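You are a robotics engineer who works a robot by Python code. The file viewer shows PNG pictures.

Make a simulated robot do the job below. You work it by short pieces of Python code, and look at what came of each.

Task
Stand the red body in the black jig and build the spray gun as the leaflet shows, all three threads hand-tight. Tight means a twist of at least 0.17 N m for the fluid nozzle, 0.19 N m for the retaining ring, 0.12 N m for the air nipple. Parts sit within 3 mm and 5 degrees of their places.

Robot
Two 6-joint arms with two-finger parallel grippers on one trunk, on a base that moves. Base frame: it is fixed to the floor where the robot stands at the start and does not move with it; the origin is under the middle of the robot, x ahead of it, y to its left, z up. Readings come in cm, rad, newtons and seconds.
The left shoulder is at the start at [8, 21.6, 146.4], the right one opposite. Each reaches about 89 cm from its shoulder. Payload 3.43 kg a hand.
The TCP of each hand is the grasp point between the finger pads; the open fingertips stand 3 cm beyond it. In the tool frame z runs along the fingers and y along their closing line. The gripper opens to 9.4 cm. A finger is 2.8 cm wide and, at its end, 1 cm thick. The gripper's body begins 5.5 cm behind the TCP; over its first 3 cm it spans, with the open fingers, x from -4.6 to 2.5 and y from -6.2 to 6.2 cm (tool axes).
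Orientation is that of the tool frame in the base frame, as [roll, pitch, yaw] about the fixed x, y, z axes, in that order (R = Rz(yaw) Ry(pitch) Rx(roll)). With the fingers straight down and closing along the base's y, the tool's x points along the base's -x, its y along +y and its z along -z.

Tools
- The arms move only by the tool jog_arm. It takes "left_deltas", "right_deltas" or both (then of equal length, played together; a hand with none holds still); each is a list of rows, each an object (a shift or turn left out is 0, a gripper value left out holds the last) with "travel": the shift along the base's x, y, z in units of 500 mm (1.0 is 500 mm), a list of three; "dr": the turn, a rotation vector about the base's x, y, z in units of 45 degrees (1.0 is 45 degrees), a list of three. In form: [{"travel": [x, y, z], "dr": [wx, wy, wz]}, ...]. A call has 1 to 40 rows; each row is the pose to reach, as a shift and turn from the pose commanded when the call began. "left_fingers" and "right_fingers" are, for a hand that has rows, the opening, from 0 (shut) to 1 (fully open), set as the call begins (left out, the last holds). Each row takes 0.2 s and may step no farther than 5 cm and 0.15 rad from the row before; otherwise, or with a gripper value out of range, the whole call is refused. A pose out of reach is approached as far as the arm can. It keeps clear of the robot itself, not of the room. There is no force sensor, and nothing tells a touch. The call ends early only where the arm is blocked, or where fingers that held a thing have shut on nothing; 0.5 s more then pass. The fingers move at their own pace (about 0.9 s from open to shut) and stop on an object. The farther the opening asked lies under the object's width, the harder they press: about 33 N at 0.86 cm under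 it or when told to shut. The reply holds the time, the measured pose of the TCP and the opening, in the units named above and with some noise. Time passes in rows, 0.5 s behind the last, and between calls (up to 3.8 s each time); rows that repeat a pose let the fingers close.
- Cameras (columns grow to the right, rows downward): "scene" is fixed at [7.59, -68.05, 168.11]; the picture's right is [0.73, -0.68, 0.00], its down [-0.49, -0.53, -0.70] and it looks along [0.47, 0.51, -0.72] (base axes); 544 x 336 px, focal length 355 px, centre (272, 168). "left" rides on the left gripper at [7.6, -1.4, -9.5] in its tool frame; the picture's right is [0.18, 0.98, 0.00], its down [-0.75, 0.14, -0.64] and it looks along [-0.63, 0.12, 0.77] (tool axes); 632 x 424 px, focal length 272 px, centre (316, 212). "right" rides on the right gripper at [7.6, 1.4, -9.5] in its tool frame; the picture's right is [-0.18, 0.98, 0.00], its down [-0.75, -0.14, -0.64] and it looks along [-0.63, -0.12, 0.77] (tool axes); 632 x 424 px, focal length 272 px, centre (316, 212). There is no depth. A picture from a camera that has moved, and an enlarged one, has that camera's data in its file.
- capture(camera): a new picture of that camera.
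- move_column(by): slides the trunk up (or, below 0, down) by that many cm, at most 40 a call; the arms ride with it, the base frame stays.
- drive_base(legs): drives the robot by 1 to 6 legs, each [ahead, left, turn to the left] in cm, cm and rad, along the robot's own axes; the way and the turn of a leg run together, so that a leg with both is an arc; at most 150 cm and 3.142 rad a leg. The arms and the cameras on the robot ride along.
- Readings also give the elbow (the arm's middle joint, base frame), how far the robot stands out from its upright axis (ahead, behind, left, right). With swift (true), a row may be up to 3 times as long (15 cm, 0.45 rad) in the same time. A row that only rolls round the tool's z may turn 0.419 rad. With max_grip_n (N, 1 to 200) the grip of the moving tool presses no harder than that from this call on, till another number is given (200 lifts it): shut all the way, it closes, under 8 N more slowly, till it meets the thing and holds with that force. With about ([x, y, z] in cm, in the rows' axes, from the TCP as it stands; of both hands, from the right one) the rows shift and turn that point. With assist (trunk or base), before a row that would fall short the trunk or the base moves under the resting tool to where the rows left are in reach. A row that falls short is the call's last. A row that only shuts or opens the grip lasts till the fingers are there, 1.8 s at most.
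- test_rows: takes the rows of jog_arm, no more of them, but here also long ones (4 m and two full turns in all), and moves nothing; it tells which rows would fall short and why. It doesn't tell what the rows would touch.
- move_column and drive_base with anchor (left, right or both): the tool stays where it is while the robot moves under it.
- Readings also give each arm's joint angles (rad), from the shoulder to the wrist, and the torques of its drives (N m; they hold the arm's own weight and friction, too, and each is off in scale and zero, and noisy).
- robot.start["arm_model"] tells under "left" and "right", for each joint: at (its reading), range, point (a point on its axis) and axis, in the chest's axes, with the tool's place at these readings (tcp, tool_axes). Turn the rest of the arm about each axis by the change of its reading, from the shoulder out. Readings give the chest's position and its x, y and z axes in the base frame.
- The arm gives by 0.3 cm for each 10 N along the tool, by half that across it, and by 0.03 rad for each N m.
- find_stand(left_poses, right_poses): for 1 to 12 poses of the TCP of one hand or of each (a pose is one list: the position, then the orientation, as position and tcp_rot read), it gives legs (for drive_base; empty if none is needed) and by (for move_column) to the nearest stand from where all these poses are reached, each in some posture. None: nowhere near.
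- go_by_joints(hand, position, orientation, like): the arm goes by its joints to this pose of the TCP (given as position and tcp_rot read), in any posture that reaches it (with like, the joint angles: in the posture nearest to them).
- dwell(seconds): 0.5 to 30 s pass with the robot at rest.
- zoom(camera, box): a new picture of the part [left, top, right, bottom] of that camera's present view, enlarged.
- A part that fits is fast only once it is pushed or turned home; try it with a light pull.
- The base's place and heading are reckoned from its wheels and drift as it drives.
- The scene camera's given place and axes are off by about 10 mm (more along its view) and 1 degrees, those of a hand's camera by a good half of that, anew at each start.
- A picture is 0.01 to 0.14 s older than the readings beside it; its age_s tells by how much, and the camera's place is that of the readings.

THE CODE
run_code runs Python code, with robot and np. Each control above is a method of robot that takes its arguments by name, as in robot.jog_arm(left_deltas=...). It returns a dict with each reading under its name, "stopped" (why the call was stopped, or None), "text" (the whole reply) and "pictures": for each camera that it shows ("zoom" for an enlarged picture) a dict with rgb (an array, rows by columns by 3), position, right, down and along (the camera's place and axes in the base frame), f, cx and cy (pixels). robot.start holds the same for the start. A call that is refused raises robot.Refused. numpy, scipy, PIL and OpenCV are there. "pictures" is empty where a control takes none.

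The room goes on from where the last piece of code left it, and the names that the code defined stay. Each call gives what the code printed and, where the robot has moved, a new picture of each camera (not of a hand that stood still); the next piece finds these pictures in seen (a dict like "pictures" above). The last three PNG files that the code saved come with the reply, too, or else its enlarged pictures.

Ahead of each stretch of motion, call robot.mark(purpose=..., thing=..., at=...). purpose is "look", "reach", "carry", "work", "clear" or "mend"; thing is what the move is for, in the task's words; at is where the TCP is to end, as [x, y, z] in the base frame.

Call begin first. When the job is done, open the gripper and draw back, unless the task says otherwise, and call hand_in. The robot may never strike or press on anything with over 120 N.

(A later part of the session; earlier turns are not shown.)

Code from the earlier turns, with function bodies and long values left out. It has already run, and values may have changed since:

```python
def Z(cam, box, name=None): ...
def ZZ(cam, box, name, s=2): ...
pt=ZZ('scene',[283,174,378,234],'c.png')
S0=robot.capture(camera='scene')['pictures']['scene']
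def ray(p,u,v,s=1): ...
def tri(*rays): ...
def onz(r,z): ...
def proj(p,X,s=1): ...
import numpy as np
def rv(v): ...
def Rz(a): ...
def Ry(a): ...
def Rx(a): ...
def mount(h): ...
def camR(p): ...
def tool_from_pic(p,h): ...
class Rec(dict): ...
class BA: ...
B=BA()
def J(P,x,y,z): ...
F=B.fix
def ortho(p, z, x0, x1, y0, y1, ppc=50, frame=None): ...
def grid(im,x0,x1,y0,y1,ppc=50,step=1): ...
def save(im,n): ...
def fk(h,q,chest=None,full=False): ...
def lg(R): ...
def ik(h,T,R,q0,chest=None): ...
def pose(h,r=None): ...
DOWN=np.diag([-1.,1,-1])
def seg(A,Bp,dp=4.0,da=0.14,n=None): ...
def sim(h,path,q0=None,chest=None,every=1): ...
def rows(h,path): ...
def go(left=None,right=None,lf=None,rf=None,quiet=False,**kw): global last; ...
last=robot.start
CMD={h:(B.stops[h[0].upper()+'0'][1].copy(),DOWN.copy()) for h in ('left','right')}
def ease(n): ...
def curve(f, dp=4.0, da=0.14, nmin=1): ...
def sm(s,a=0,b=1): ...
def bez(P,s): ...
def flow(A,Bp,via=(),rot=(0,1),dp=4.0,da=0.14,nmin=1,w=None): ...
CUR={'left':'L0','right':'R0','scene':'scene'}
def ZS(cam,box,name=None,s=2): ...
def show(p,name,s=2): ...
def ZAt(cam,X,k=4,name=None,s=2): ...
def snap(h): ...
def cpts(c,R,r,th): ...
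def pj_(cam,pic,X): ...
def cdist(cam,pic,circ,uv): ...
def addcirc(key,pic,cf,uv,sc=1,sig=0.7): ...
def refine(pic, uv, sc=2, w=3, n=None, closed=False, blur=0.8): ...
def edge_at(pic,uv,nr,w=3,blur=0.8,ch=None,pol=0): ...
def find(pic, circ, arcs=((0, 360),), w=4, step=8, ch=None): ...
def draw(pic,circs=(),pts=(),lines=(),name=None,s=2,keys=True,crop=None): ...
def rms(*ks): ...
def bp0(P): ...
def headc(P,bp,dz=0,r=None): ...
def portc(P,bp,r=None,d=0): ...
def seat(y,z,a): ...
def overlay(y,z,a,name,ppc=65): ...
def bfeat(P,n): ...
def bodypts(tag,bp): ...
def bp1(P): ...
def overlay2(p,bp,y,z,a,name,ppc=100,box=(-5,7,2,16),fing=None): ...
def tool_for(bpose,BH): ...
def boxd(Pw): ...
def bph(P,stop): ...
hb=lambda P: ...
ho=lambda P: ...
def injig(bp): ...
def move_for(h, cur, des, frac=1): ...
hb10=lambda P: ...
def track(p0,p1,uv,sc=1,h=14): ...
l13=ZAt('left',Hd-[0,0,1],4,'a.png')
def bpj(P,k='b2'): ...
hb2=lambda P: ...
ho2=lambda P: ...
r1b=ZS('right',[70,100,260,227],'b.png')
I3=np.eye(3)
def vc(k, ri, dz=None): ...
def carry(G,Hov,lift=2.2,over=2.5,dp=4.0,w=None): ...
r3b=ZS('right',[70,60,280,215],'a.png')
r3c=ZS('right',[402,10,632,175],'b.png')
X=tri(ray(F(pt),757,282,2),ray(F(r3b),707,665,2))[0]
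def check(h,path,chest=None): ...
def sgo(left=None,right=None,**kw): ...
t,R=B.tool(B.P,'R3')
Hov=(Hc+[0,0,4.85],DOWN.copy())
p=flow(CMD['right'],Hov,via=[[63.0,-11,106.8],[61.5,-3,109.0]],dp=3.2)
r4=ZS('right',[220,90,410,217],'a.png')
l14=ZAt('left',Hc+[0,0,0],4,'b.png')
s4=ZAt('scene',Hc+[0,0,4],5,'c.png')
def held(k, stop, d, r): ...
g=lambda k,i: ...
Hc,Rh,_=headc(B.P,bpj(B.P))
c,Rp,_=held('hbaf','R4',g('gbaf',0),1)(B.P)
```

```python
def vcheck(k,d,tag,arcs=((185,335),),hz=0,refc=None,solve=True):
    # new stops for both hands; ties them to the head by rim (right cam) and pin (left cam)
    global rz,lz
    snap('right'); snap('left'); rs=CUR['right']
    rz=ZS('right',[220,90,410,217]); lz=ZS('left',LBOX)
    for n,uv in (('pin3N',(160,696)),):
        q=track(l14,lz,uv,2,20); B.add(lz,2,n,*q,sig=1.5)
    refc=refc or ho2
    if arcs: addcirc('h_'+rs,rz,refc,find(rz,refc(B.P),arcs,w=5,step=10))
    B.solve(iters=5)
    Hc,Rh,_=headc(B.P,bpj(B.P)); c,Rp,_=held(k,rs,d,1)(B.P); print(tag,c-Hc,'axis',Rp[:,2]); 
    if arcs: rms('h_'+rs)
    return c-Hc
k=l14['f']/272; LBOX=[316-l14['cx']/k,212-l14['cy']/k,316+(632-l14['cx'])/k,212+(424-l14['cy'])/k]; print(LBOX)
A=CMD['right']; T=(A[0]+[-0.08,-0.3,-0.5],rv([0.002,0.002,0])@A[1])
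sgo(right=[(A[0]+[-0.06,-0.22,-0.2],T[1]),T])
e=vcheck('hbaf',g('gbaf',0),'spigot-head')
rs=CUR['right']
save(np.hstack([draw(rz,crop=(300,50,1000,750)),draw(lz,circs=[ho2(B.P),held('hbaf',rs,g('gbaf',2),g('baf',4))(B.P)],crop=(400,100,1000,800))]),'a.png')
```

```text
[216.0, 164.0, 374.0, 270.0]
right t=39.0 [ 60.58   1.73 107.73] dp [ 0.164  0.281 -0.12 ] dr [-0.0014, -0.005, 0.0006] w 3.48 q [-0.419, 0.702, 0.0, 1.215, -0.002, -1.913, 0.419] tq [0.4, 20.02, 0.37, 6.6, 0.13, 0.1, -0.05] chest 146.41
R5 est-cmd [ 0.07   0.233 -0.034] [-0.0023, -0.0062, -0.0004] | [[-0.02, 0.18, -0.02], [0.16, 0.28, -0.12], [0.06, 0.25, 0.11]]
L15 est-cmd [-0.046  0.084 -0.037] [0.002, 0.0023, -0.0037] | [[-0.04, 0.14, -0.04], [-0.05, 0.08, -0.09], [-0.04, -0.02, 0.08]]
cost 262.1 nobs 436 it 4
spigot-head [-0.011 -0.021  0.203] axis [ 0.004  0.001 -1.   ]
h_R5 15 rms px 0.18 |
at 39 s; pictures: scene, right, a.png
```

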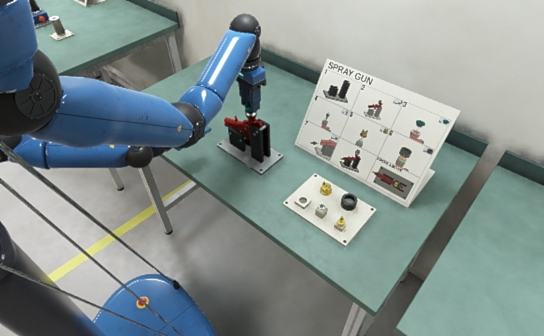

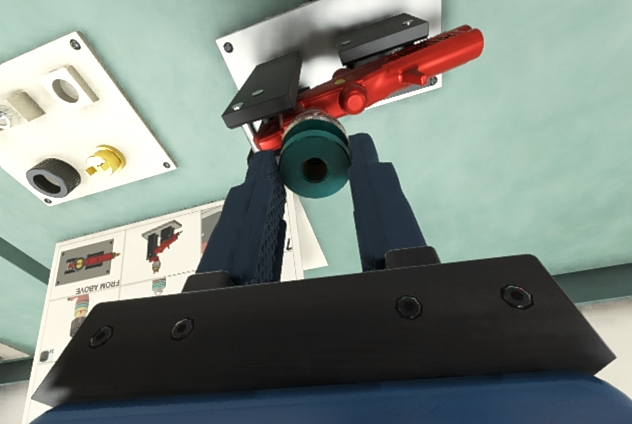

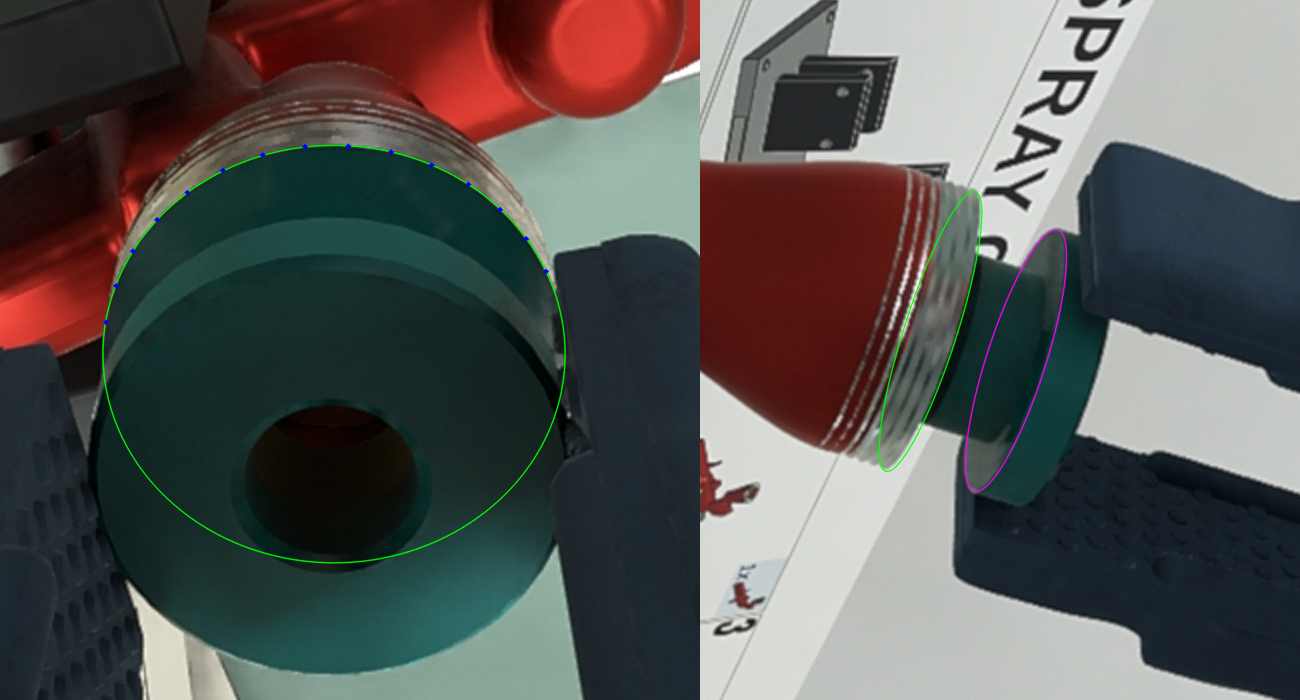

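```python
A=CMD['right']; T=(A[0]+[0,0.01,-1.33],A[1])
sgo(right=seg(A,T,n=5))
e=vcheck('hbaf',g('gbaf',2),'flange-head',arcs=None)
def both(circs,name='a.png',rc=()):
    save(np.hstack([draw(rz,circs=rc,crop=(300,50,1000,750)),draw(lz,circs=circs,crop=(400,100,1200,800))]),name)
both([])
```

```text
right t=40.1 [ 60.68   1.82 106.63] dp [0.264 0.361 0.11 ] dr [-0.0036, -0.003, 0.0006] w 3.48 q [-0.419, 0.698, 0.0, 1.182, -0.002, -1.878, 0.417] tq [0.25, 18.66, 0.59, 5.7, 0.35, 0.45, 0.07] chest 146.42
R6 est-cmd [0.148 0.365 0.086] [-0.0032, -0.004, 0.0003] | [[0.05, 0.41, 0.01], [0.26, 0.36, 0.11], [0.12, 0.29, 0.18]]
L16 est-cmd [-0.07   0.082 -0.022] [0.0019, 0.0022, -0.0037] | [[-0.06, 0.14, -0.03], [-0.07, 0.07, -0.07], [-0.08, -0.01, 0.09]]
cost 262.8 nobs 438 it 4
flange-head [ 0.073  0.101 -0.022] axis [ 0.002 -0.    -1.   ]
at 40 s; pictures: scene, right, a.png
```

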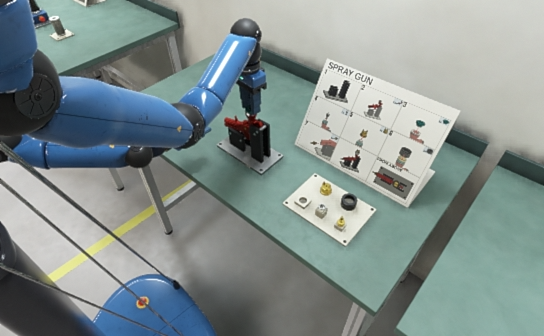

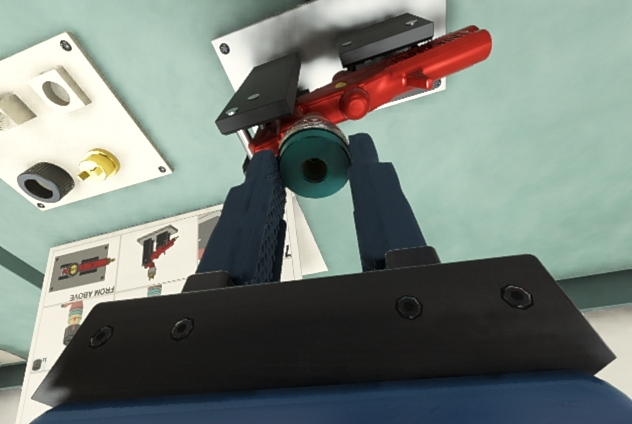

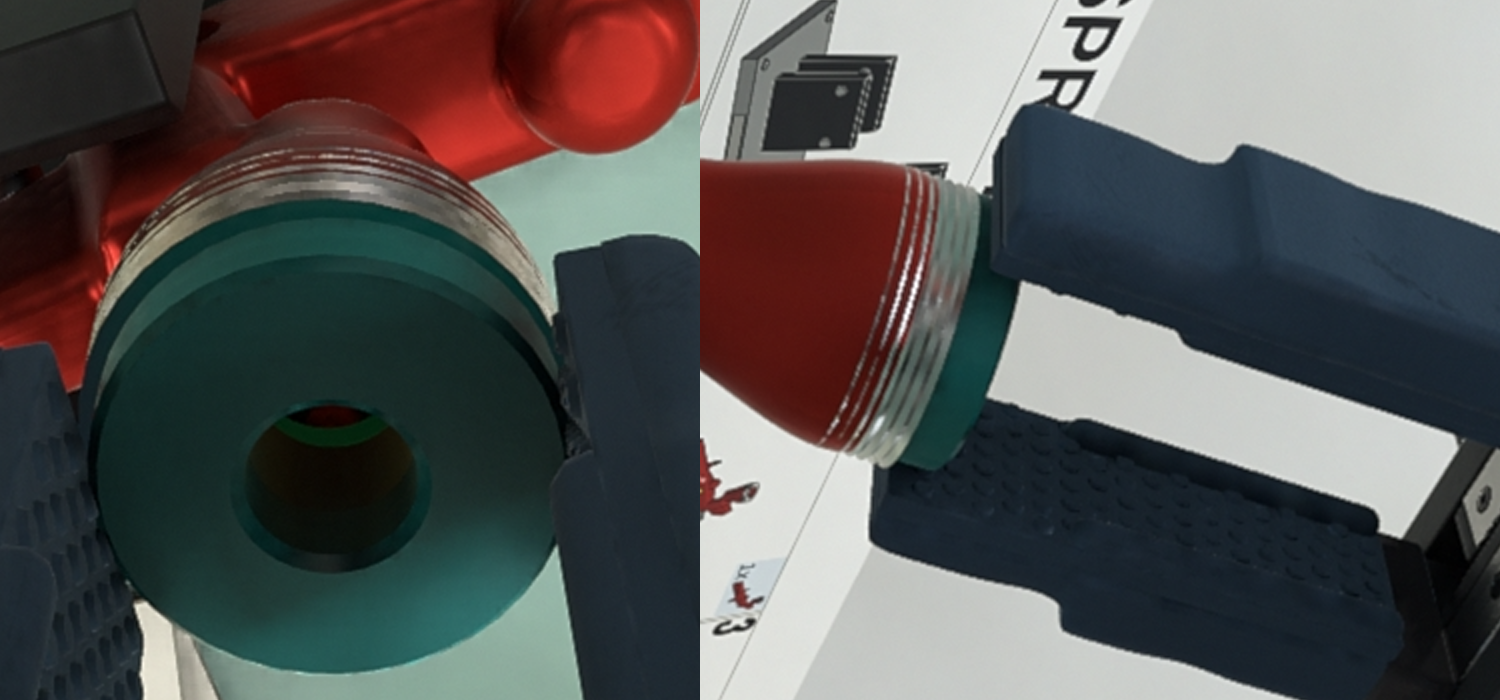

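```python
X=tri(ray(F(pt),449,364,2),ray(F(r3b),614,270,2))[0]
B.par('noz',[*X,0.85,1.03])
addcirc('noz_r3i',r3b,vc('noz',3),refine(r3b,[(562,255),(568,231),(593,220),(628,229),(657,258),(665,290),(657,311),(632,321),(606,314),(571,283)],w=2))
addcirc('noz_r1i',r1b,vc('noz',3),refine(r1b,[(900,455),(881,410),(890,372),(935,352),(990,362),(1030,392),(995,496),(965,494)],w=2))
addcirc('noz_si',pt,vc('noz',3),refine(pt,[(415,362),(421,346),(436,338),(470,343),(482,362),(474,382),(449,391),(424,381)],w=1))
B.solve(); B.show('noz','p_nztip','p_nzb2','p_nzb5'); rms('noz_r3i','noz_r1i','noz_si')
A=CMD['right']; OFF=np.array([0.03,0.22,0.0])
N=B.P['noz'][:3]; Hn=(np.r_[N[:2],93.6]-OFF,A[1])
p=flow(A,Hn,via=[A[0]+[0,0,3.2],[63.5,-5,109],[63,-18,102],np.r_[Hn[0][:2],99]],dp=4.0); print(check('right',p),np.array([x[0] for x in p]))
```

```text
cost 283.7 nobs 438 it 11
noz [58.0061, -30.7389, 89.5779, 0.7992, 1.03] +- [0.0263, 0.0208, 0.0329, 0.0046, 50.0]
p_nztip [58.0009, -30.744, 90.661] +- [0.0381, 0.0301, 0.0531]
p_nzb2 [56.9134, -32.0565, 88.3596] +- [0.0307, 0.0291, 0.0417]
p_nzb5 [56.6475, -29.6328, 88.334] +- [0.0337, 0.0287, 0.0561]
noz_r3i 10 rms px 0.29 | noz_r1i 8 rms px 0.28 | noz_si 8 rms px 1.02 | 
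(np.float64(0.07653631953281304), np.float64(7.675232204368059e-06), array([ 0.185,  0.446,  0.   ,  1.201,  0.002, -1.65 , -0.185])) [[ 60.666   0.802 107.718]
 [ 61.34   -1.992 107.983]
 [ 61.761  -5.545 107.226]
 [ 61.869  -9.038 106.134]
 [ 61.746 -12.482 104.893]
 [ 61.433 -15.879 103.563]
 [ 60.957 -19.228 102.159]
 [ 60.335 -22.515 100.669]
 [ 59.585 -25.707  99.038]
 [ 58.739 -28.697  97.106]
 [ 58.108 -30.601  94.998]
 [ 57.976 -30.959  93.6  ]]
at 40 s; pictures: none, as the robot has not moved
```

```python
robot.mark(purpose='clear',thing='teal baffle',at=(A[0]+[0,0,1.6]).tolist())
go(right=[A],rf=4.4,quiet=True)
A1=(A[0]+[0,0,1.5],A[1])
p=[A1]+flow(A1,Hn,via=[A1[0]+[0,-1,1.5],[63.5,-6,109],[63,-18,102],np.r_[Hn[0][:2],99]],dp=4.0)
robot.mark(purpose='reach',thing='fluid nozzle',at=[N[0],N[1],91.5])
sgo(right=p)
snap('right'); rn=ZS('right',[220,90,410,217])
addcirc('noz_'+CUR['right'],rn,vc('noz',3),find(rn,vc('noz',3)(B.P),[(150,390)],w=5,step=20))
draw(rn,pts=[B.P['p_nztip']],name='a.png'); sb=ZAt('scene',Hc,6,'b.png')
```

```text
right t=43.9 [ 58.28 -30.8   93.75] dp [0.304 0.159 0.15 ] dr [0.0036, 0.001, 0.0006] w 4.39 q [0.183, 0.456, 0.0, 1.194, 0.005, -1.653, -0.182] tq [-0.54, 16.53, 0.42, 7.47, 0.06, -0.05, 0.1] chest 146.41
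R7 est-cmd [0.303 0.207 0.092] [0.0037, 0.0002, -0.0001] | [[0.28, 0.29, -0.05], [0.3, 0.16, 0.15], [0.36, 0.14, 0.26]]
at 44 s; pictures: scene, right, a.png, b.png
```

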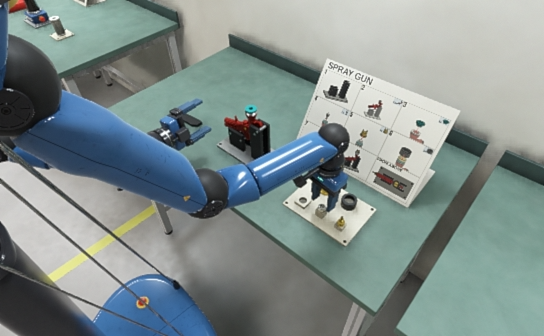

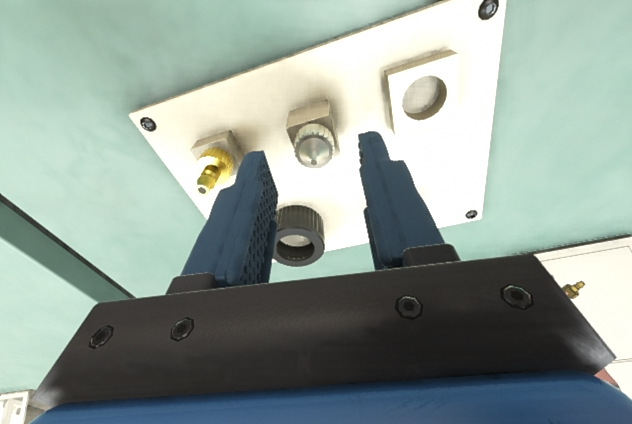

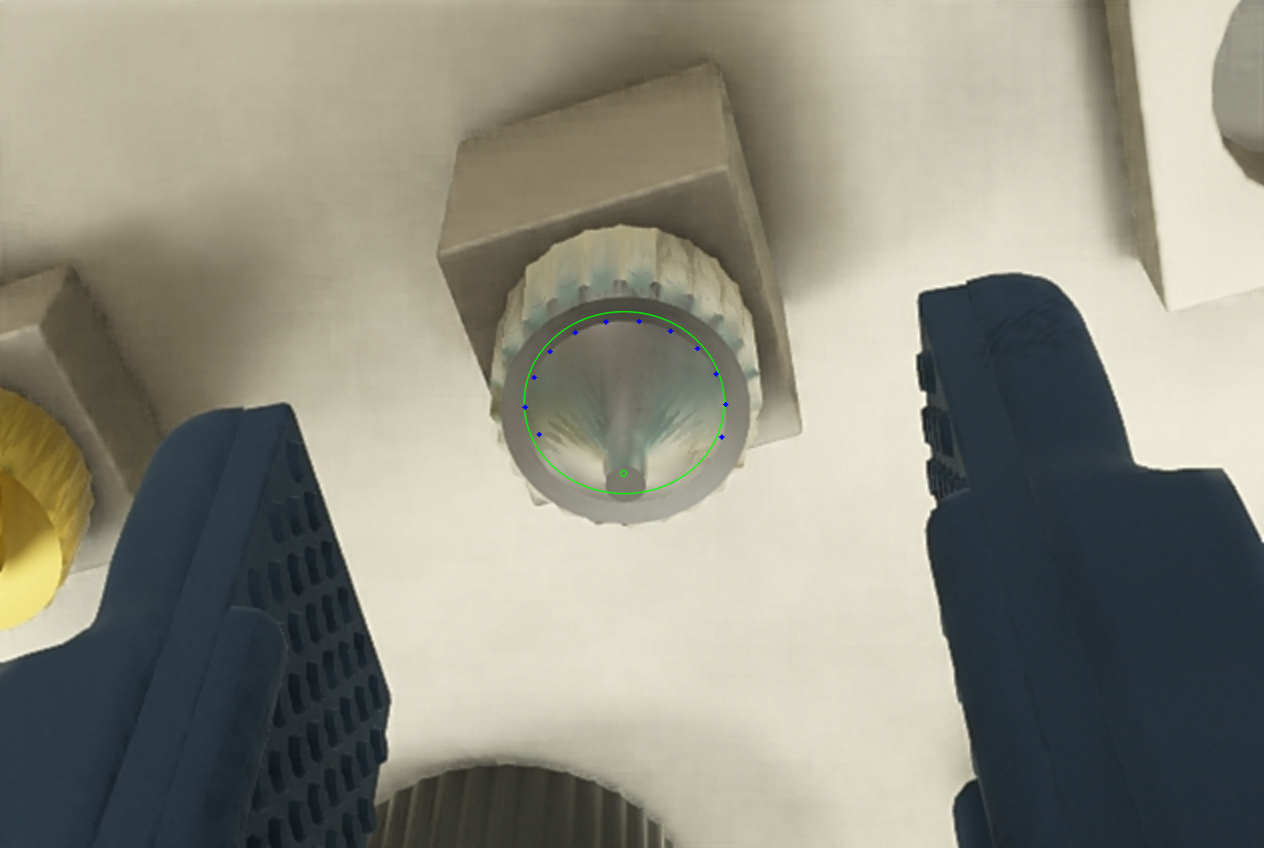

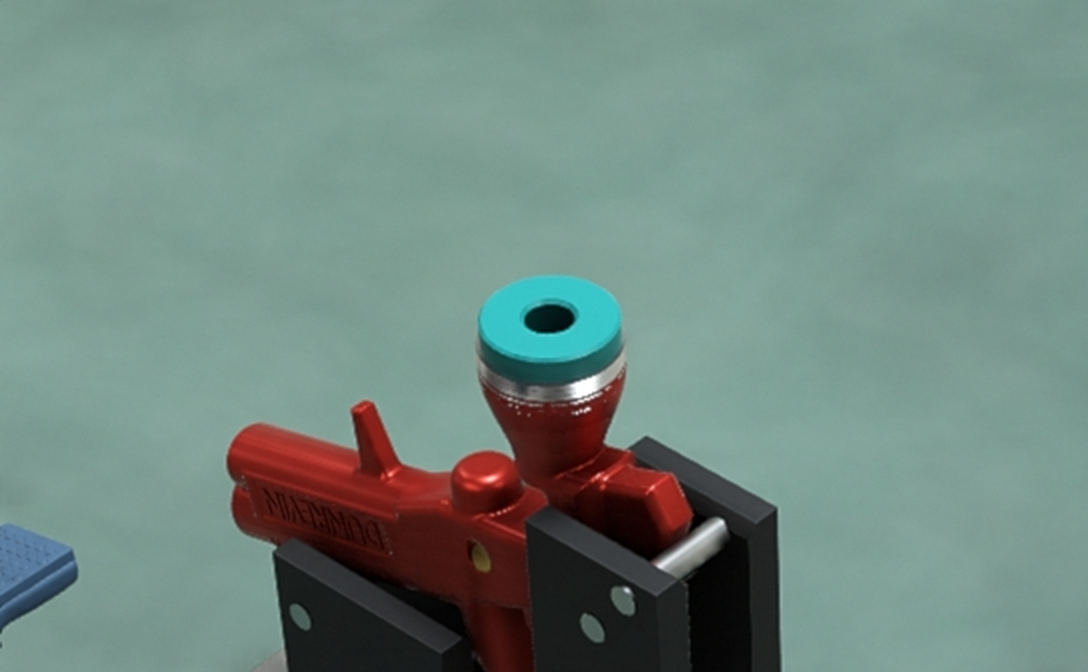

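```python
addcirc('noz_R7',rn,vc('noz',3),refine(rn,[(526,410),(535,377),(552,350),(576,332),(606,322),(640,321),(671,331),(698,349),(717,375),(726,405),(720,445),(700,475),(560,479),(535,448)],w=2))
addcirc('noz_R7o',rn,vc('noz',4),refine(rn,[(503,400),(515,360),(545,323),(585,302),(626,296),(670,303),(710,326),(738,362),(749,405),(738,456),(705,496),(660,517),(590,517),(545,495),(515,458)],w=2))
for n,uv in dict(nztip=(625,484),nzb2=(439,255),nzb5=(726,167)).items(): B.add(rn,2,n,*uv,sig=2.5)
B.par('baf2',[*(Hc+[0,0,0.65])]); bi2=lambda P:(P['baf2'],I3,P['baf'][3]); bo2=lambda P:(P['baf2']+[0,0,-0.06],I3,P['baf'][4])
B.prior['baf2']=(Hc+[0,0,0.66],np.array([0.15,0.15,0.05]))
addcirc('baf2_si',sb,bi2,find(sb,bi2(B.P),w=1.5,step=20)); addcirc('baf2_so',sb,bo2,find(sb,bo2(B.P),[(190,350)],w=3,step=15))
B.solve(iters=6); t,R=B.tool(B.P,'R7'); N=B.P['noz'][:3]; B.show('noz','n_R7','baf2'); print(N-t)
A=CMD['right']; G=(np.r_[A[0][:2]+(N-t)[:2]*0.8,91.5],A[1])
sgo(right=flow(A,G,via=[G[0]+[0,0,1.2]],dp=0.8),rf=3.0)
snap('right'); rn2=ZS('right',[220,90,410,217]); rs=CUR['right']
addcirc('noz_'+rs,rn2,vc('noz',4),find(rn2,vc('noz',4)(B.P),[(30,150),(200,340)],w=5,step=15))
B.solve(iters=6); t,R=B.tool(B.P,rs); print('nozzle-tcp',B.P['noz'][:3]-t,R[:,2]); rms('noz_'+rs)
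draw(rn2,pts=[B.P['p_nztip']],name='a.png');
```

```text
cost 307.8 nobs 444 it 5
noz [58.0134, -30.735, 89.5881, 0.7998, 0.9993] +- [0.025, 0.0182, 0.0317, 0.0035, 0.0051]
n_R7 [-0.0529, 0.0042, -0.0289, 0.0001, 0.0002, -0.0001] +- [0.0205, 0.0173, 0.0302, 0.001, 0.001, 0.001]
baf2 [60.5149, 1.7441, 104.1716] +- [0.0436, 0.055, 0.0455]
[-0.213  0.013 -4.075]
right t=45.0 [ 57.91 -30.73  91.73] dp [0.105 0.219 0.23 ] dr [0.0036, 0.001, 0.0006] w 3.01 q [0.182, 0.449, 0.0, 1.138, 0.003, -1.592, -0.182] tq [0.23, 16.25, 0.22, 7.16, 0.16, -0.08, 0.0] chest 146.41
R8 est-cmd [0.134 0.235 0.203] [0.0029, 0.0014, 0.0004] | [[0.16, 0.28, 0.17], [0.1, 0.22, 0.23], [0.14, 0.17, 0.22]]
cost 371.2 nobs 444 it 5
nozzle-tcp [ 0.092 -0.038 -2.051] [-0.004  0.005 -1.   ]
noz_R8 18 rms px 1.92 |
at 45 s; pictures: scene, right, a.png
```

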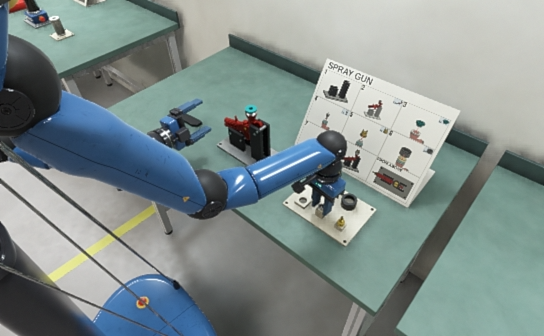

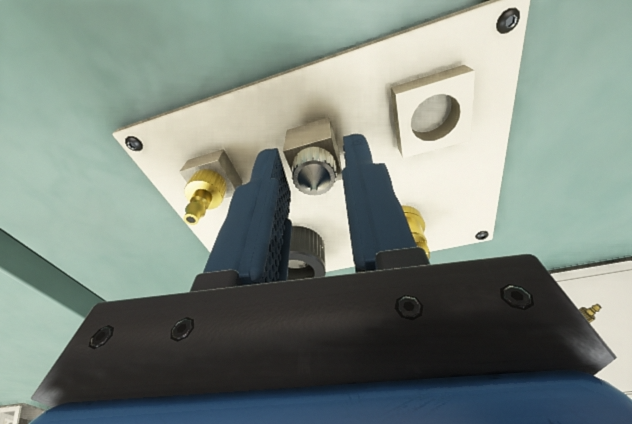

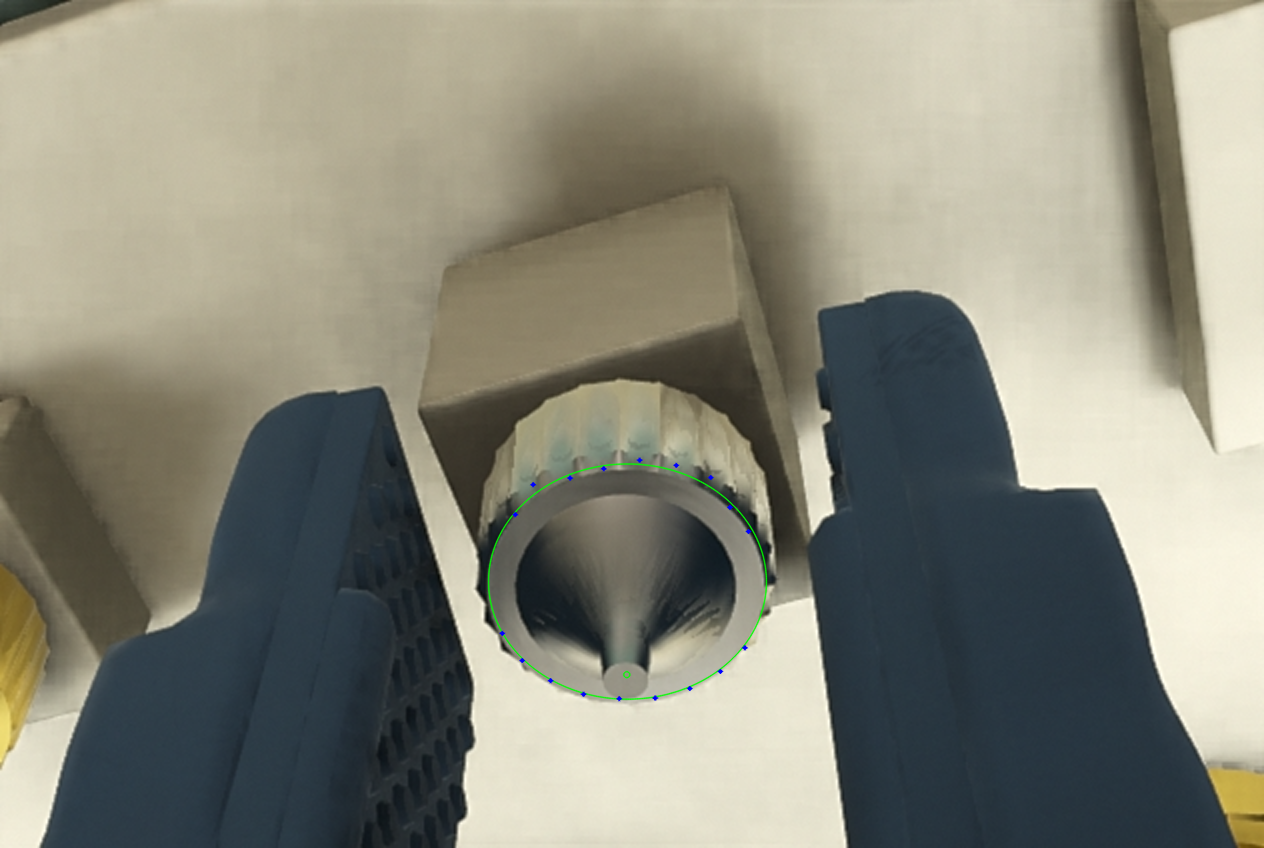

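```python
addcirc('noz_R8',rn2,vc('noz',3),find(rn2,vc('noz',3)(B.P),[(160,380)],w=6,step=15)); B.add(rn2,2,'nztip',626,680,sig=2.5)
B.add(rn2,2,'nzb2',419,410,sig=3); B.add(rn2,2,'nzb5',738,318,sig=3)
B.solve(iters=6); t,R=B.tool(B.P,'R8'); d=B.P['noz'][:3]-t; print('nozzle-tcp',d); rms('noz_R8')
print('leaflet top left',tri(ray(F(S0),981,176,3),ray(F(l13),963,36,2)),'bottom',onz(ray(F(S0),884,434,3),85.1),onz(ray(F(S0),1226,621,3),85.1))
SH=np.array([8.0,-21.65])
def pol(X): v=X[:2]-SH; return np.array([np.arctan2(v[1],v[0]),np.hypot(*v),X[2]])
def car(q): return np.r_[SH+q[1]*np.array([np.cos(q[0]),np.sin(q[0])]),q[2]]
def pflow(A,Bp,via,w=None,dp=4.0,da=0.14,rot=(0,1)):
    w=lg(Bp[1]@A[1].T) if w is None else np.array(w,float); res=lg(Bp[1]@(rv(w)@A[1]).T)
    gq=(lambda s:s) if rot==(0,1) else (lambda s:sm(s,*rot))
    return curve(lambda s:(car(bez([pol(A[0]),*via,pol(Bp[0])],s)),rv(res*gq(s))@rv(w*gq(s))@A[1]),dp,da)
A=CMD['right']; G=(A[0]+[d[0]*0.7,d[1]*0.7,-0.12],A[1])
YAW0=3.1
Hov=(np.r_[B.P['baf2'][:2]-[0.1,0.28],110.3],Rz(YAW0)@DOWN)
A1=(G[0]+[0,0,3.0],G[1]); a,b=pol(A1[0]),pol(Hov[0])
p=[(G[0]+[0,0,z],G[1]) for z in (0.5,1.6,3.0)]+pflow(A1,Hov,[a+[0,0,7],[a[0]*0.7+b[0]*0.3,57.5,109.5],[a[0]*0.3+b[0]*0.7,58,110.8]],w=[0,0,YAW0])
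print(len(p),check('right',p)); sim('right',p,every=3)
```

```text
cost 334.4 nobs 450 it 5
nozzle-tcp [ 0.13  -0.056 -2.066]
noz_R8 14 rms px 1.20 | 
leaflet top left (array([ 88.651,  -2.538, 111.407]), [0.02501018639173883, 0.025010186391743808]) bottom [74.014 -4.125 85.1  ] [ 79.215 -45.959  85.1  ]
27 (np.float64(0.02952182505001466), np.float64(1.8829895380560414e-06), array([-0.415,  0.72 ,  0.   ,  1.257,  0.   , -1.978, -2.685]))
0 [ 57.9 -31.   91.9] [ 0.19  0.45  0.    1.15  0.   -1.6  -0.19] err 0.000 mg 0.41 elb [ 27. -25. 115.] wr [ 58. -31. 112.]
3 [ 57.9 -31.   94.9] [ 0.19  0.44  0.    1.25  0.   -1.69 -0.24] err 0.000 mg 0.31 elb [ 27. -25. 115.] wr [ 58. -31. 115.]
6 [ 58.8 -30.1  98.4] [ 0.16  0.47  0.    1.32  0.   -1.79 -0.61] err 0.000 mg 0.22 elb [ 27. -25. 116.] wr [ 59. -30. 119.]
9 [ 60.5 -27.6 102. ] [ 0.11  0.53  0.    1.33  0.   -1.86 -0.97] err 0.000 mg 0.14 elb [ 29. -24. 117.] wr [ 61. -28. 123.]
12 [ 62.5 -23.6 105.2] [ 0.04  0.6   0.    1.32 -0.   -1.92 -1.31] err 0.000 mg 0.09 elb [ 31. -22. 119.] wr [ 63. -24. 126.]
15 [ 63.9 -18.4 107.6] [-0.06  0.66  0.    1.28 -0.   -1.95 -1.63] err 0.000 mg 0.06 elb [ 33. -20. 120.] wr [ 64. -18. 128.]
18 [ 64.2 -12.4 109.3] [-0.16  0.7   0.    1.26 -0.   -1.96 -1.94] err 0.000 mg 0.05 elb [ 34. -17. 121.] wr [ 64. -12. 130.]
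21 [ 63.4  -6.3 110.2] [-0.27  0.72  0.    1.24 -0.   -1.97 -2.25] err 0.000 mg 0.04 elb [ 34. -14. 122.] wr [ 63.  -6. 131.]
24 [ 61.4  -0.6 110.4] [-0.38  0.72  0.    1.25 -0.   -1.98 -2.56] err 0.000 mg 0.03 elb [ 33. -12. 122.] wr [ 61.  -1. 131.]
26 [ 60.4   1.5 110.3] [-0.42  0.72  0.    1.26  0.   -1.98 -2.68] err 0.000 mg 0.03 elb [ 32. -11. 122.] wr [ 60.   1. 131.]
at 45 s; pictures: none, as the robot has not moved
```

```python
go(right=[G],rf=0,max_grip_n=20)
assert 1.8<last['right_grip_width']<2.4
robot.mark(purpose='carry',thing='fluid nozzle',at=(Hc+[0,0,4.4]).tolist())
sgo(right=p)
snap('right'); snap('left'); rz=ZS('right',[220,90,410,217],'a.png'); lz=ZS('left',LBOX,'b.png'); sz=ZAt('scene',Hc+[0,0,4],5,'c.png')
```

```text
right t=45.7 [ 57.93 -30.67  91.49] dp [0.033 0.318 0.11 ] dr [0.0016, 0.001, 0.0006] w 2.1 q [0.183, 0.449, 0.0, 1.134, 0.003, -1.587, -0.183] tq [-0.28, 15.69, 0.49, 7.03, 0.28, 0.23, -0.03] chest 146.42
right t=51.5 [ 60.56   1.97 110.29] dp [ 0.142  0.505 -0.01 ] dr [0.0057, 0.0028, -0.0034] w 2.1 q [-0.417, 0.726, 0.0, 1.25, 0.007, -1.974, -2.677] tq [-0.32, 20.11, 0.45, 7.1, 0.22, 0.13, 0.05] chest 146.41
R9 est-cmd [0.103 0.41  0.009] [0.0062, 0.0025, -0.003] | [[0.06, 0.35, -0.03], [0.14, 0.51, -0.01], [0.1, 0.34, 0.12]]
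L17 est-cmd [-0.036  0.102 -0.041] [0.0019, 0.0023, -0.0037] | [[-0.03, 0.16, -0.05], [-0.04, 0.09, -0.09], [-0.03, 0.01, 0.08]]
at 52 s; pictures: scene, right, a.png, b.png, c.png
```

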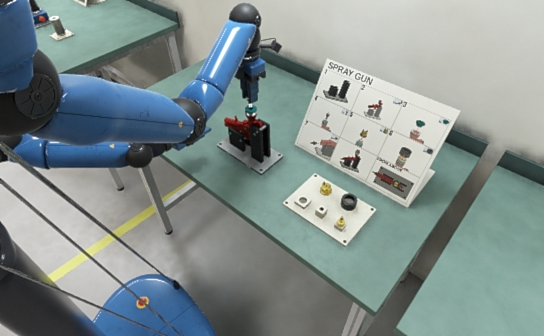

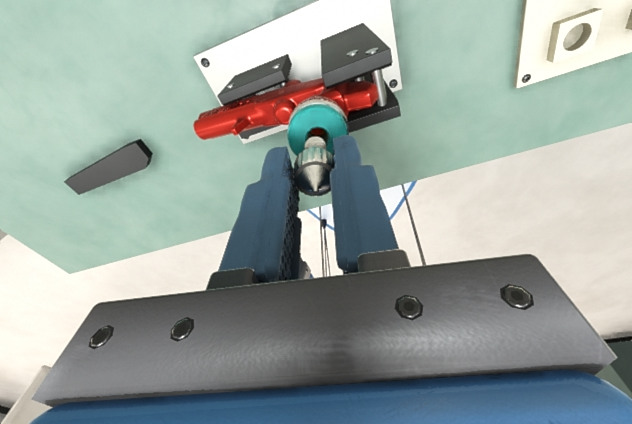

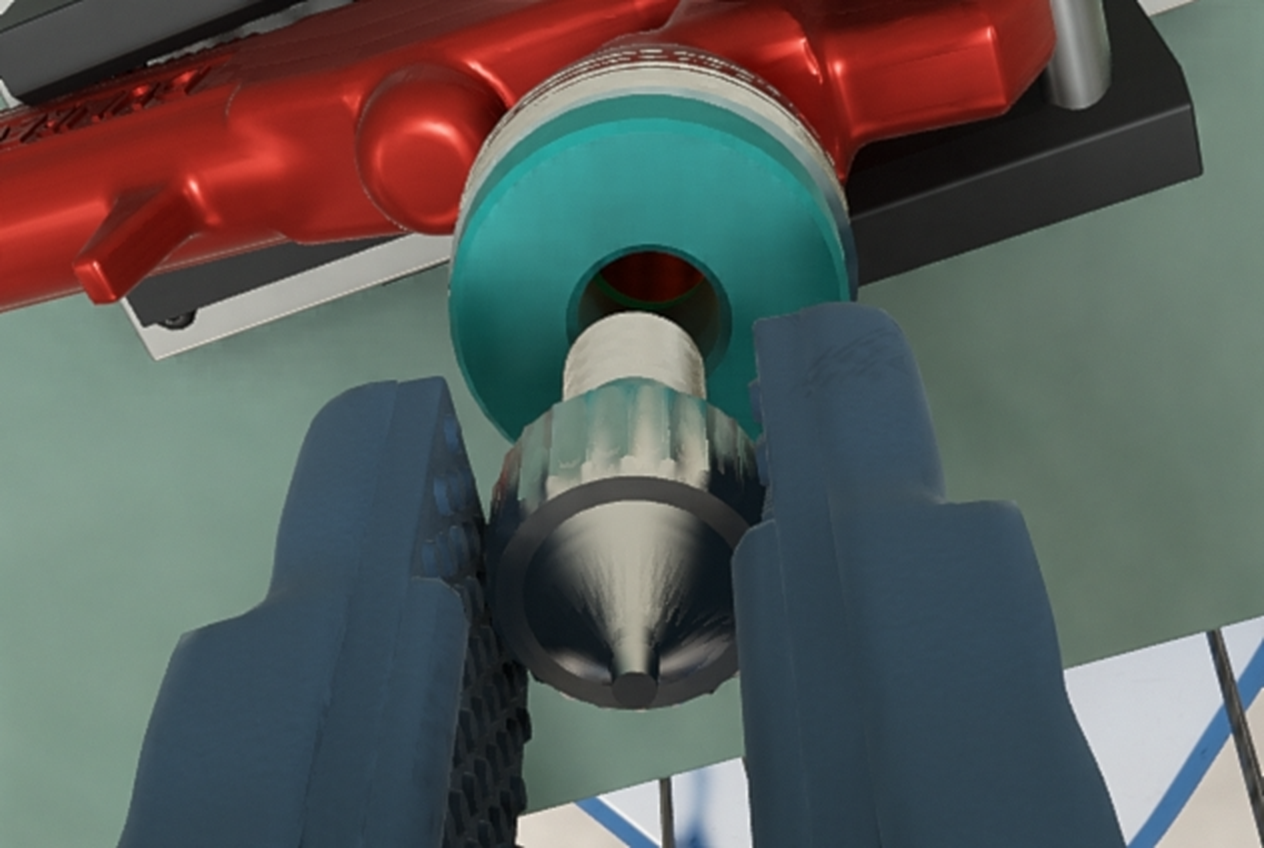

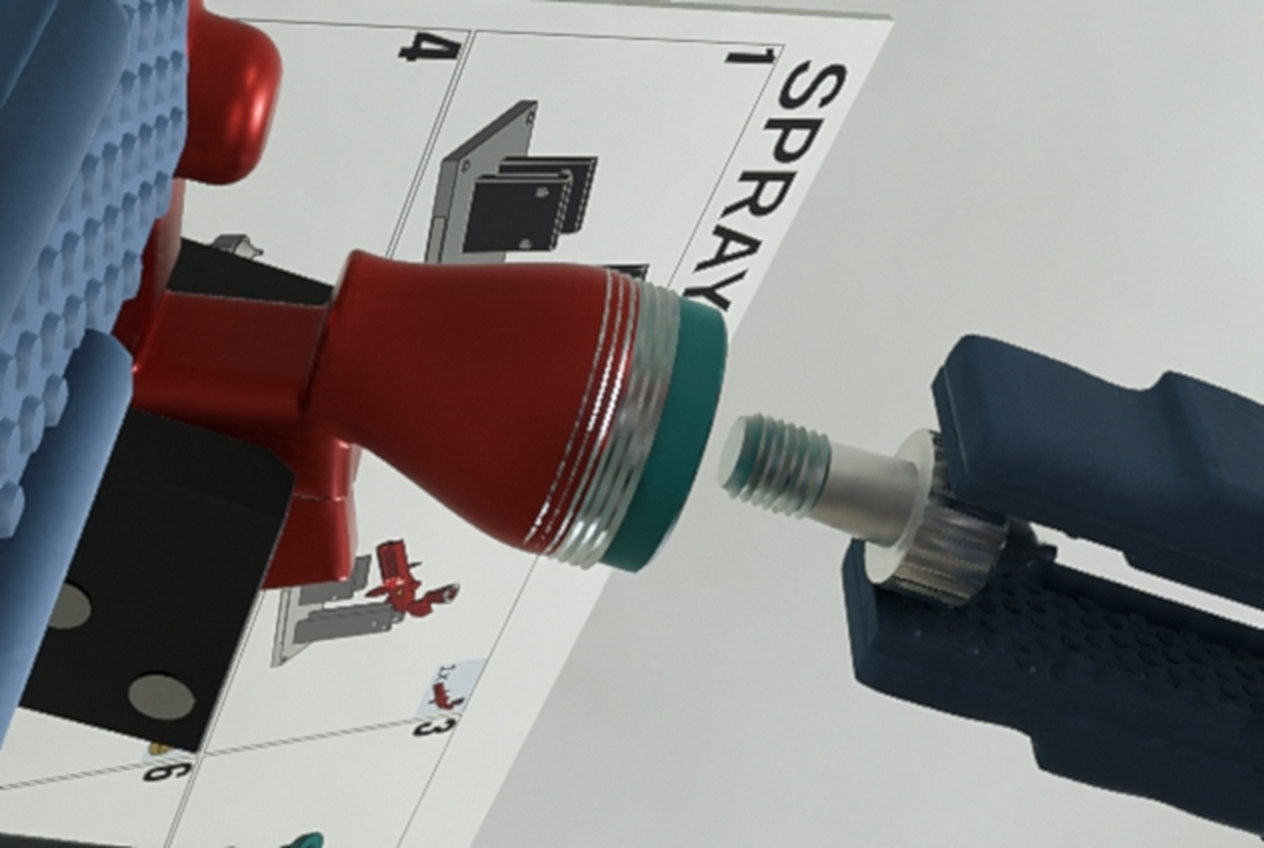

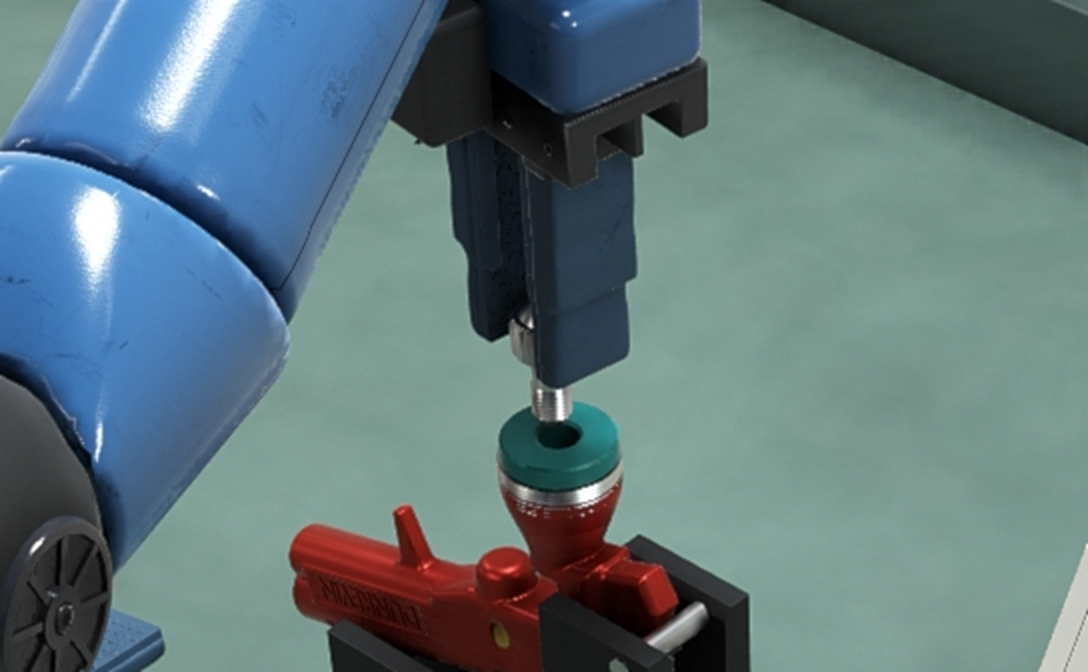

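```python
r9,l17=rz,lz
B.par('hnoz',[0,0,1.95,0,0],[0.2,0.03,0.1,0.005,0.02]); B.par('gnoz',[1.25,3.6,-1.1,1.05])
def hpt(k,stop,d): return lambda P:held(k,stop,d,1)(P)[0]
B.pts['nt9']=hpt('hnoz','R9',g('gnoz',2)); B.pts['ne9']=hpt('hnoz','R9',g('gnoz',1))
B.extra['ntip']=lambda P:(P['p_nztip'][2]-P['noz'][2]+P['gnoz'][2])/0.01
B.add(r9,2,'nt9',635,690,sig=2); B.add(l17,2,'ne9',732,451,sig=2); B.add(l17,2,'nt9',1055,558,sig=4)
addcirc('hn_i',r9,held('hnoz','R9',0,g('noz',3)),refine(r9,[(524,592),(535,555),(560,524),(595,505),(635,499),(678,506),(712,526),(733,552)],w=2))
addcirc('hn_o',r9,held('hnoz','R9',0,g('noz',4)),refine(r9,[(520,535),(550,501),(590,481),(635,475),(680,481),(720,500),(748,526),(690,701),(640,709),(585,703)],w=2))
addcirc('hn_l',l17,held('hnoz','R9',g('gnoz',0),g('gnoz',3)),[(895,455),(908,437),(924,429),(933,442),(932,475),(920,515),(902,555),(885,578),(874,583),(865,570),(865,548)],2,1.2)
addcirc('baf2_r9i',r9,bi2,refine(r9,[(568,335),(570,300),(585,272),(612,251),(650,243),(688,251),(715,272),(730,302),(732,335),(722,365)],w=2))
addcirc('baf2_l17',l17,bo2,refine(l17,[(724,314),(728,335),(723,372),(710,420),(692,475),(671,522),(652,556),(638,571)],w=2))
B.add(l17,2,'pin3N',*track(l14,l17,(160,696),2,20)); B.add(r9,2,'tNoRT',1203,174,sig=2.5); B.add(r9,2,'sNoLT',142,326,sig=2.5)
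B.solve(iters=8); B.show('hnoz','gnoz','baf2','n_R9','right_t','right_r'); rms('hn_i','hn_o','hn_l','baf2_r9i','baf2_l17')
c,Rp,_=held('hnoz','R9',g('gnoz',1),1)(B.P); print('end-baffle',c-B.P['baf2'],Rp[:,2],'head',headc(B.P,bpj(B.P))[0])
```

```text
cost 354.5 nobs 462 it 7
hnoz [-0.091, 0.0066, 1.8886, 0.0013, 0.0017] +- [0.0302, 0.009, 0.0468, 0.0042, 0.0077]
gnoz [1.1982, 3.5678, -1.1106, 1.063] +- [0.0413, 0.0486, 0.0233, 0.0197]
baf2 [60.521, 1.7625, 104.169] +- [0.0159, 0.0165, 0.0179]
n_R9 [0.0314, 0.0, -0.0083, 0.0001, -0.0002, 0.0002] +- [0.0235, 0.0194, 0.0284, 0.0009, 0.001, 0.001]
right_t [-0.564, -0.0701, 0.4749] +- [0.0155, 0.0083, 0.0177]
right_r [-0.0076, 0.0009, 0.0014] +- [0.0009, 0.0008, 0.0007]
hn_i 8 rms px 0.31 | hn_o 10 rms px 0.43 | hn_l 11 rms px 0.53 | baf2_r9i 10 rms px 0.24 | baf2_l17 8 rms px 0.67 | 
end-baffle [-0.066  0.148  0.675] [-0.     0.007 -1.   ] head [ 60.477   1.717 103.505]
at 52 s; pictures: none, as the robot has not moved
```

```python
A=CMD['right']; T=(A[0]+[0.04,-0.13,-0.55],rv([-0.004,0,0])@A[1])
sgo(right=[(A[0]+[0.03,-0.1,-0.25],T[1]),T])
e=vcheck('hnoz',g('gnoz',1),'end-head',arcs=[(185,355)],refc=ho2)
rs=CUR['right']; B.pts['ne'+rs]=hpt('hnoz',rs,g('gnoz',1)); print(proj(F(lz),B.X('ne'+rs),2))
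both([held('hnoz',rs,g('gnoz',0),g('gnoz',3))(B.P)],rc=[bi2(B.P)])
```

```text
right t=52.3 [ 60.51   1.66 109.72] dp [ 0.052  0.325 -0.03 ] dr [0.0044, -0.005, -0.0034] w 2.1 q [-0.417, 0.716, 0.0, 1.251, -0.002, -1.962, -2.679] tq [-0.05, 20.96, 0.15, 6.55, 0.11, 0.16, 0.02] chest 146.41
R10 est-cmd [0.041 0.309 0.016] [0.0042, -0.0048, -0.0035] | [[0.03, 0.32, 0.01], [0.05, 0.33, -0.03], [0.03, 0.24, 0.12]]
L18 est-cmd [-0.044  0.084 -0.041] [0.002, 0.0023, -0.0037] | [[-0.04, 0.14, -0.05], [-0.05, 0.08, -0.09], [-0.03, -0.02, 0.08]]
cost 376.1 nobs 464 it 4
end-head [-0.011 -0.082  0.822] axis [ 0.007  0.001 -1.   ]
h_R10 17 rms px 1.11 | 
[[686.961 455.029]]
at 52 s; pictures: scene, right, a.png
```

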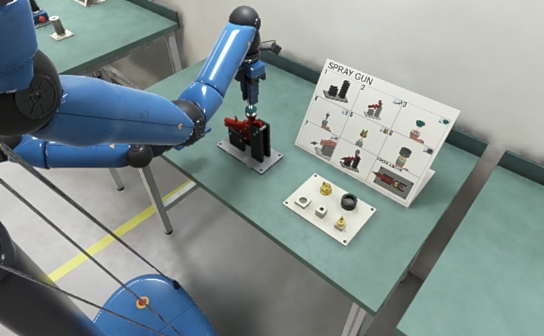

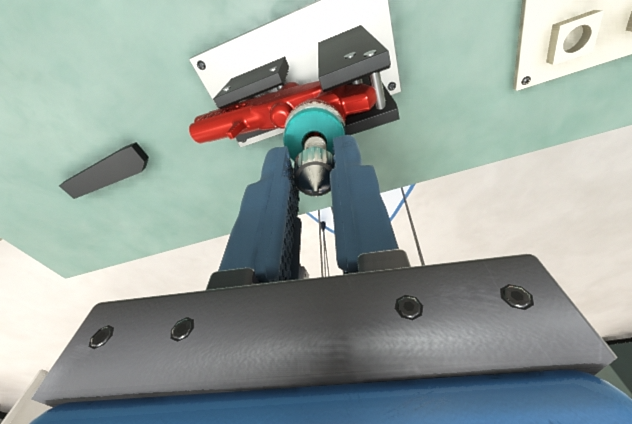

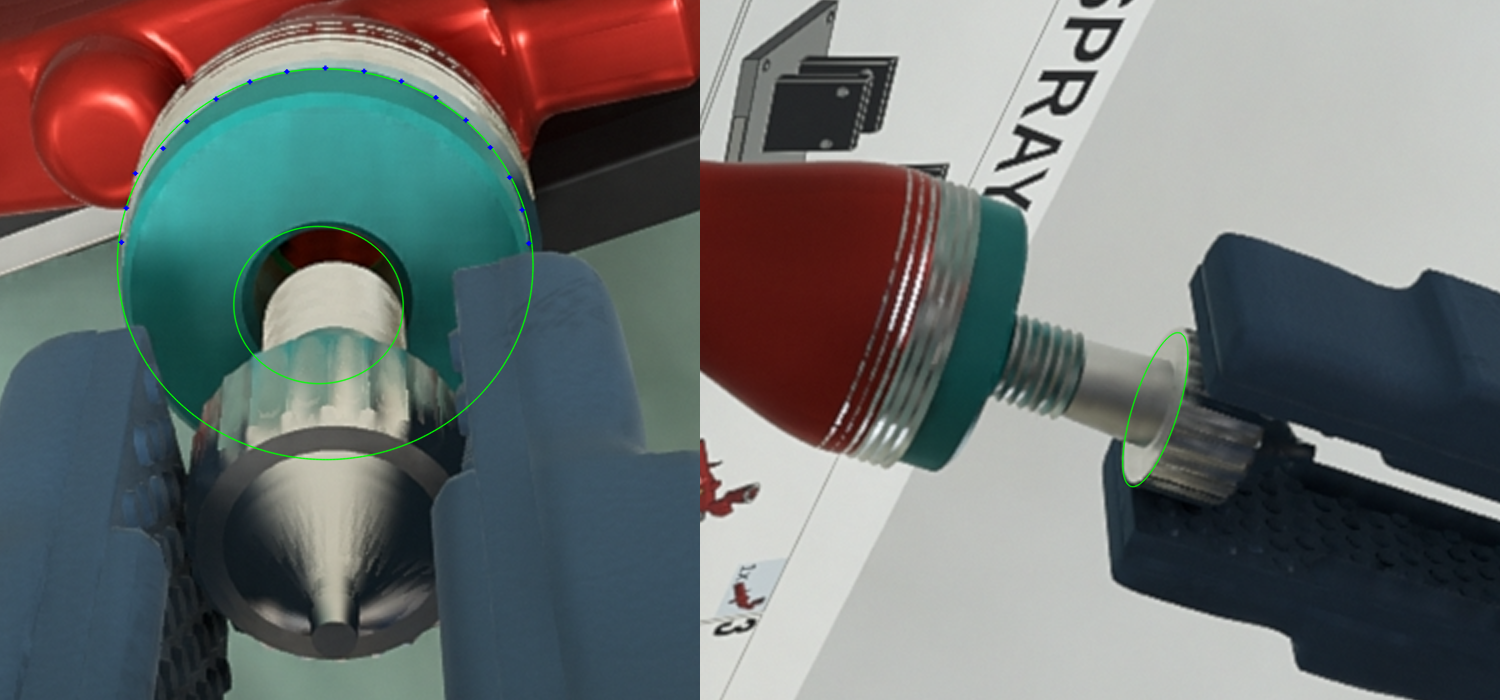

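```python
addcirc('h_R10',rz,bi2,find(rz,bi2(B.P),[(170,370)],w=7,step=15)); B.solve(iters=5); rms('h_R10')
c=held('hnoz','R10',g('gnoz',1),1)(B.P)[0]; print(c-B.P['baf2'],c-headc(B.P,bpj(B.P))[0])
A=CMD['right']; T=(A[0]+[0.0,0.03,-2.15],A[1])
sgo(right=flow(A,T,dp=0.45))
e=vcheck('hnoz',g('gnoz',1),'end-head',arcs=None)
rs=CUR['right']; both([held('hnoz',rs,g('gnoz',0),g('gnoz',3))(B.P)],rc=[bo2(B.P)])
```

```text
cost 574.4 nobs 464 it 4
h_R10 13 rms px 3.74 | 
[-0.076 -0.078  0.184] [-0.03  -0.036  0.847]
right t=53.8 [ 60.52   1.72 107.85] dp [0.062 0.355 0.25 ] dr [0.0043, -0.007, -0.0014] w 2.1 q [-0.417, 0.696, 0.0, 1.218, -0.002, -1.909, -2.681] tq [0.94, 18.23, 0.07, 6.14, 0.02, 0.02, 0.04] chest 146.38
R11 est-cmd [0.018 0.364 0.17 ] [0.0059, -0.0065, -0.0021] | [[-0.01, 0.42, 0.14], [0.06, 0.36, 0.25], [-0.01, 0.26, 0.07]]
L19 est-cmd [-0.058  0.149 -0.036] [0.0014, 0.0021, -0.0036] | [[-0.07, 0.2, -0.03], [-0.07, 0.14, -0.08], [0.0, 0.06, 0.05]]
cost 574.5 nobs 466 it 4
end-head [-0.046  0.027 -1.188] axis [ 0.008  0.003 -1.   ]
at 54 s; pictures: scene, right, a.png
```

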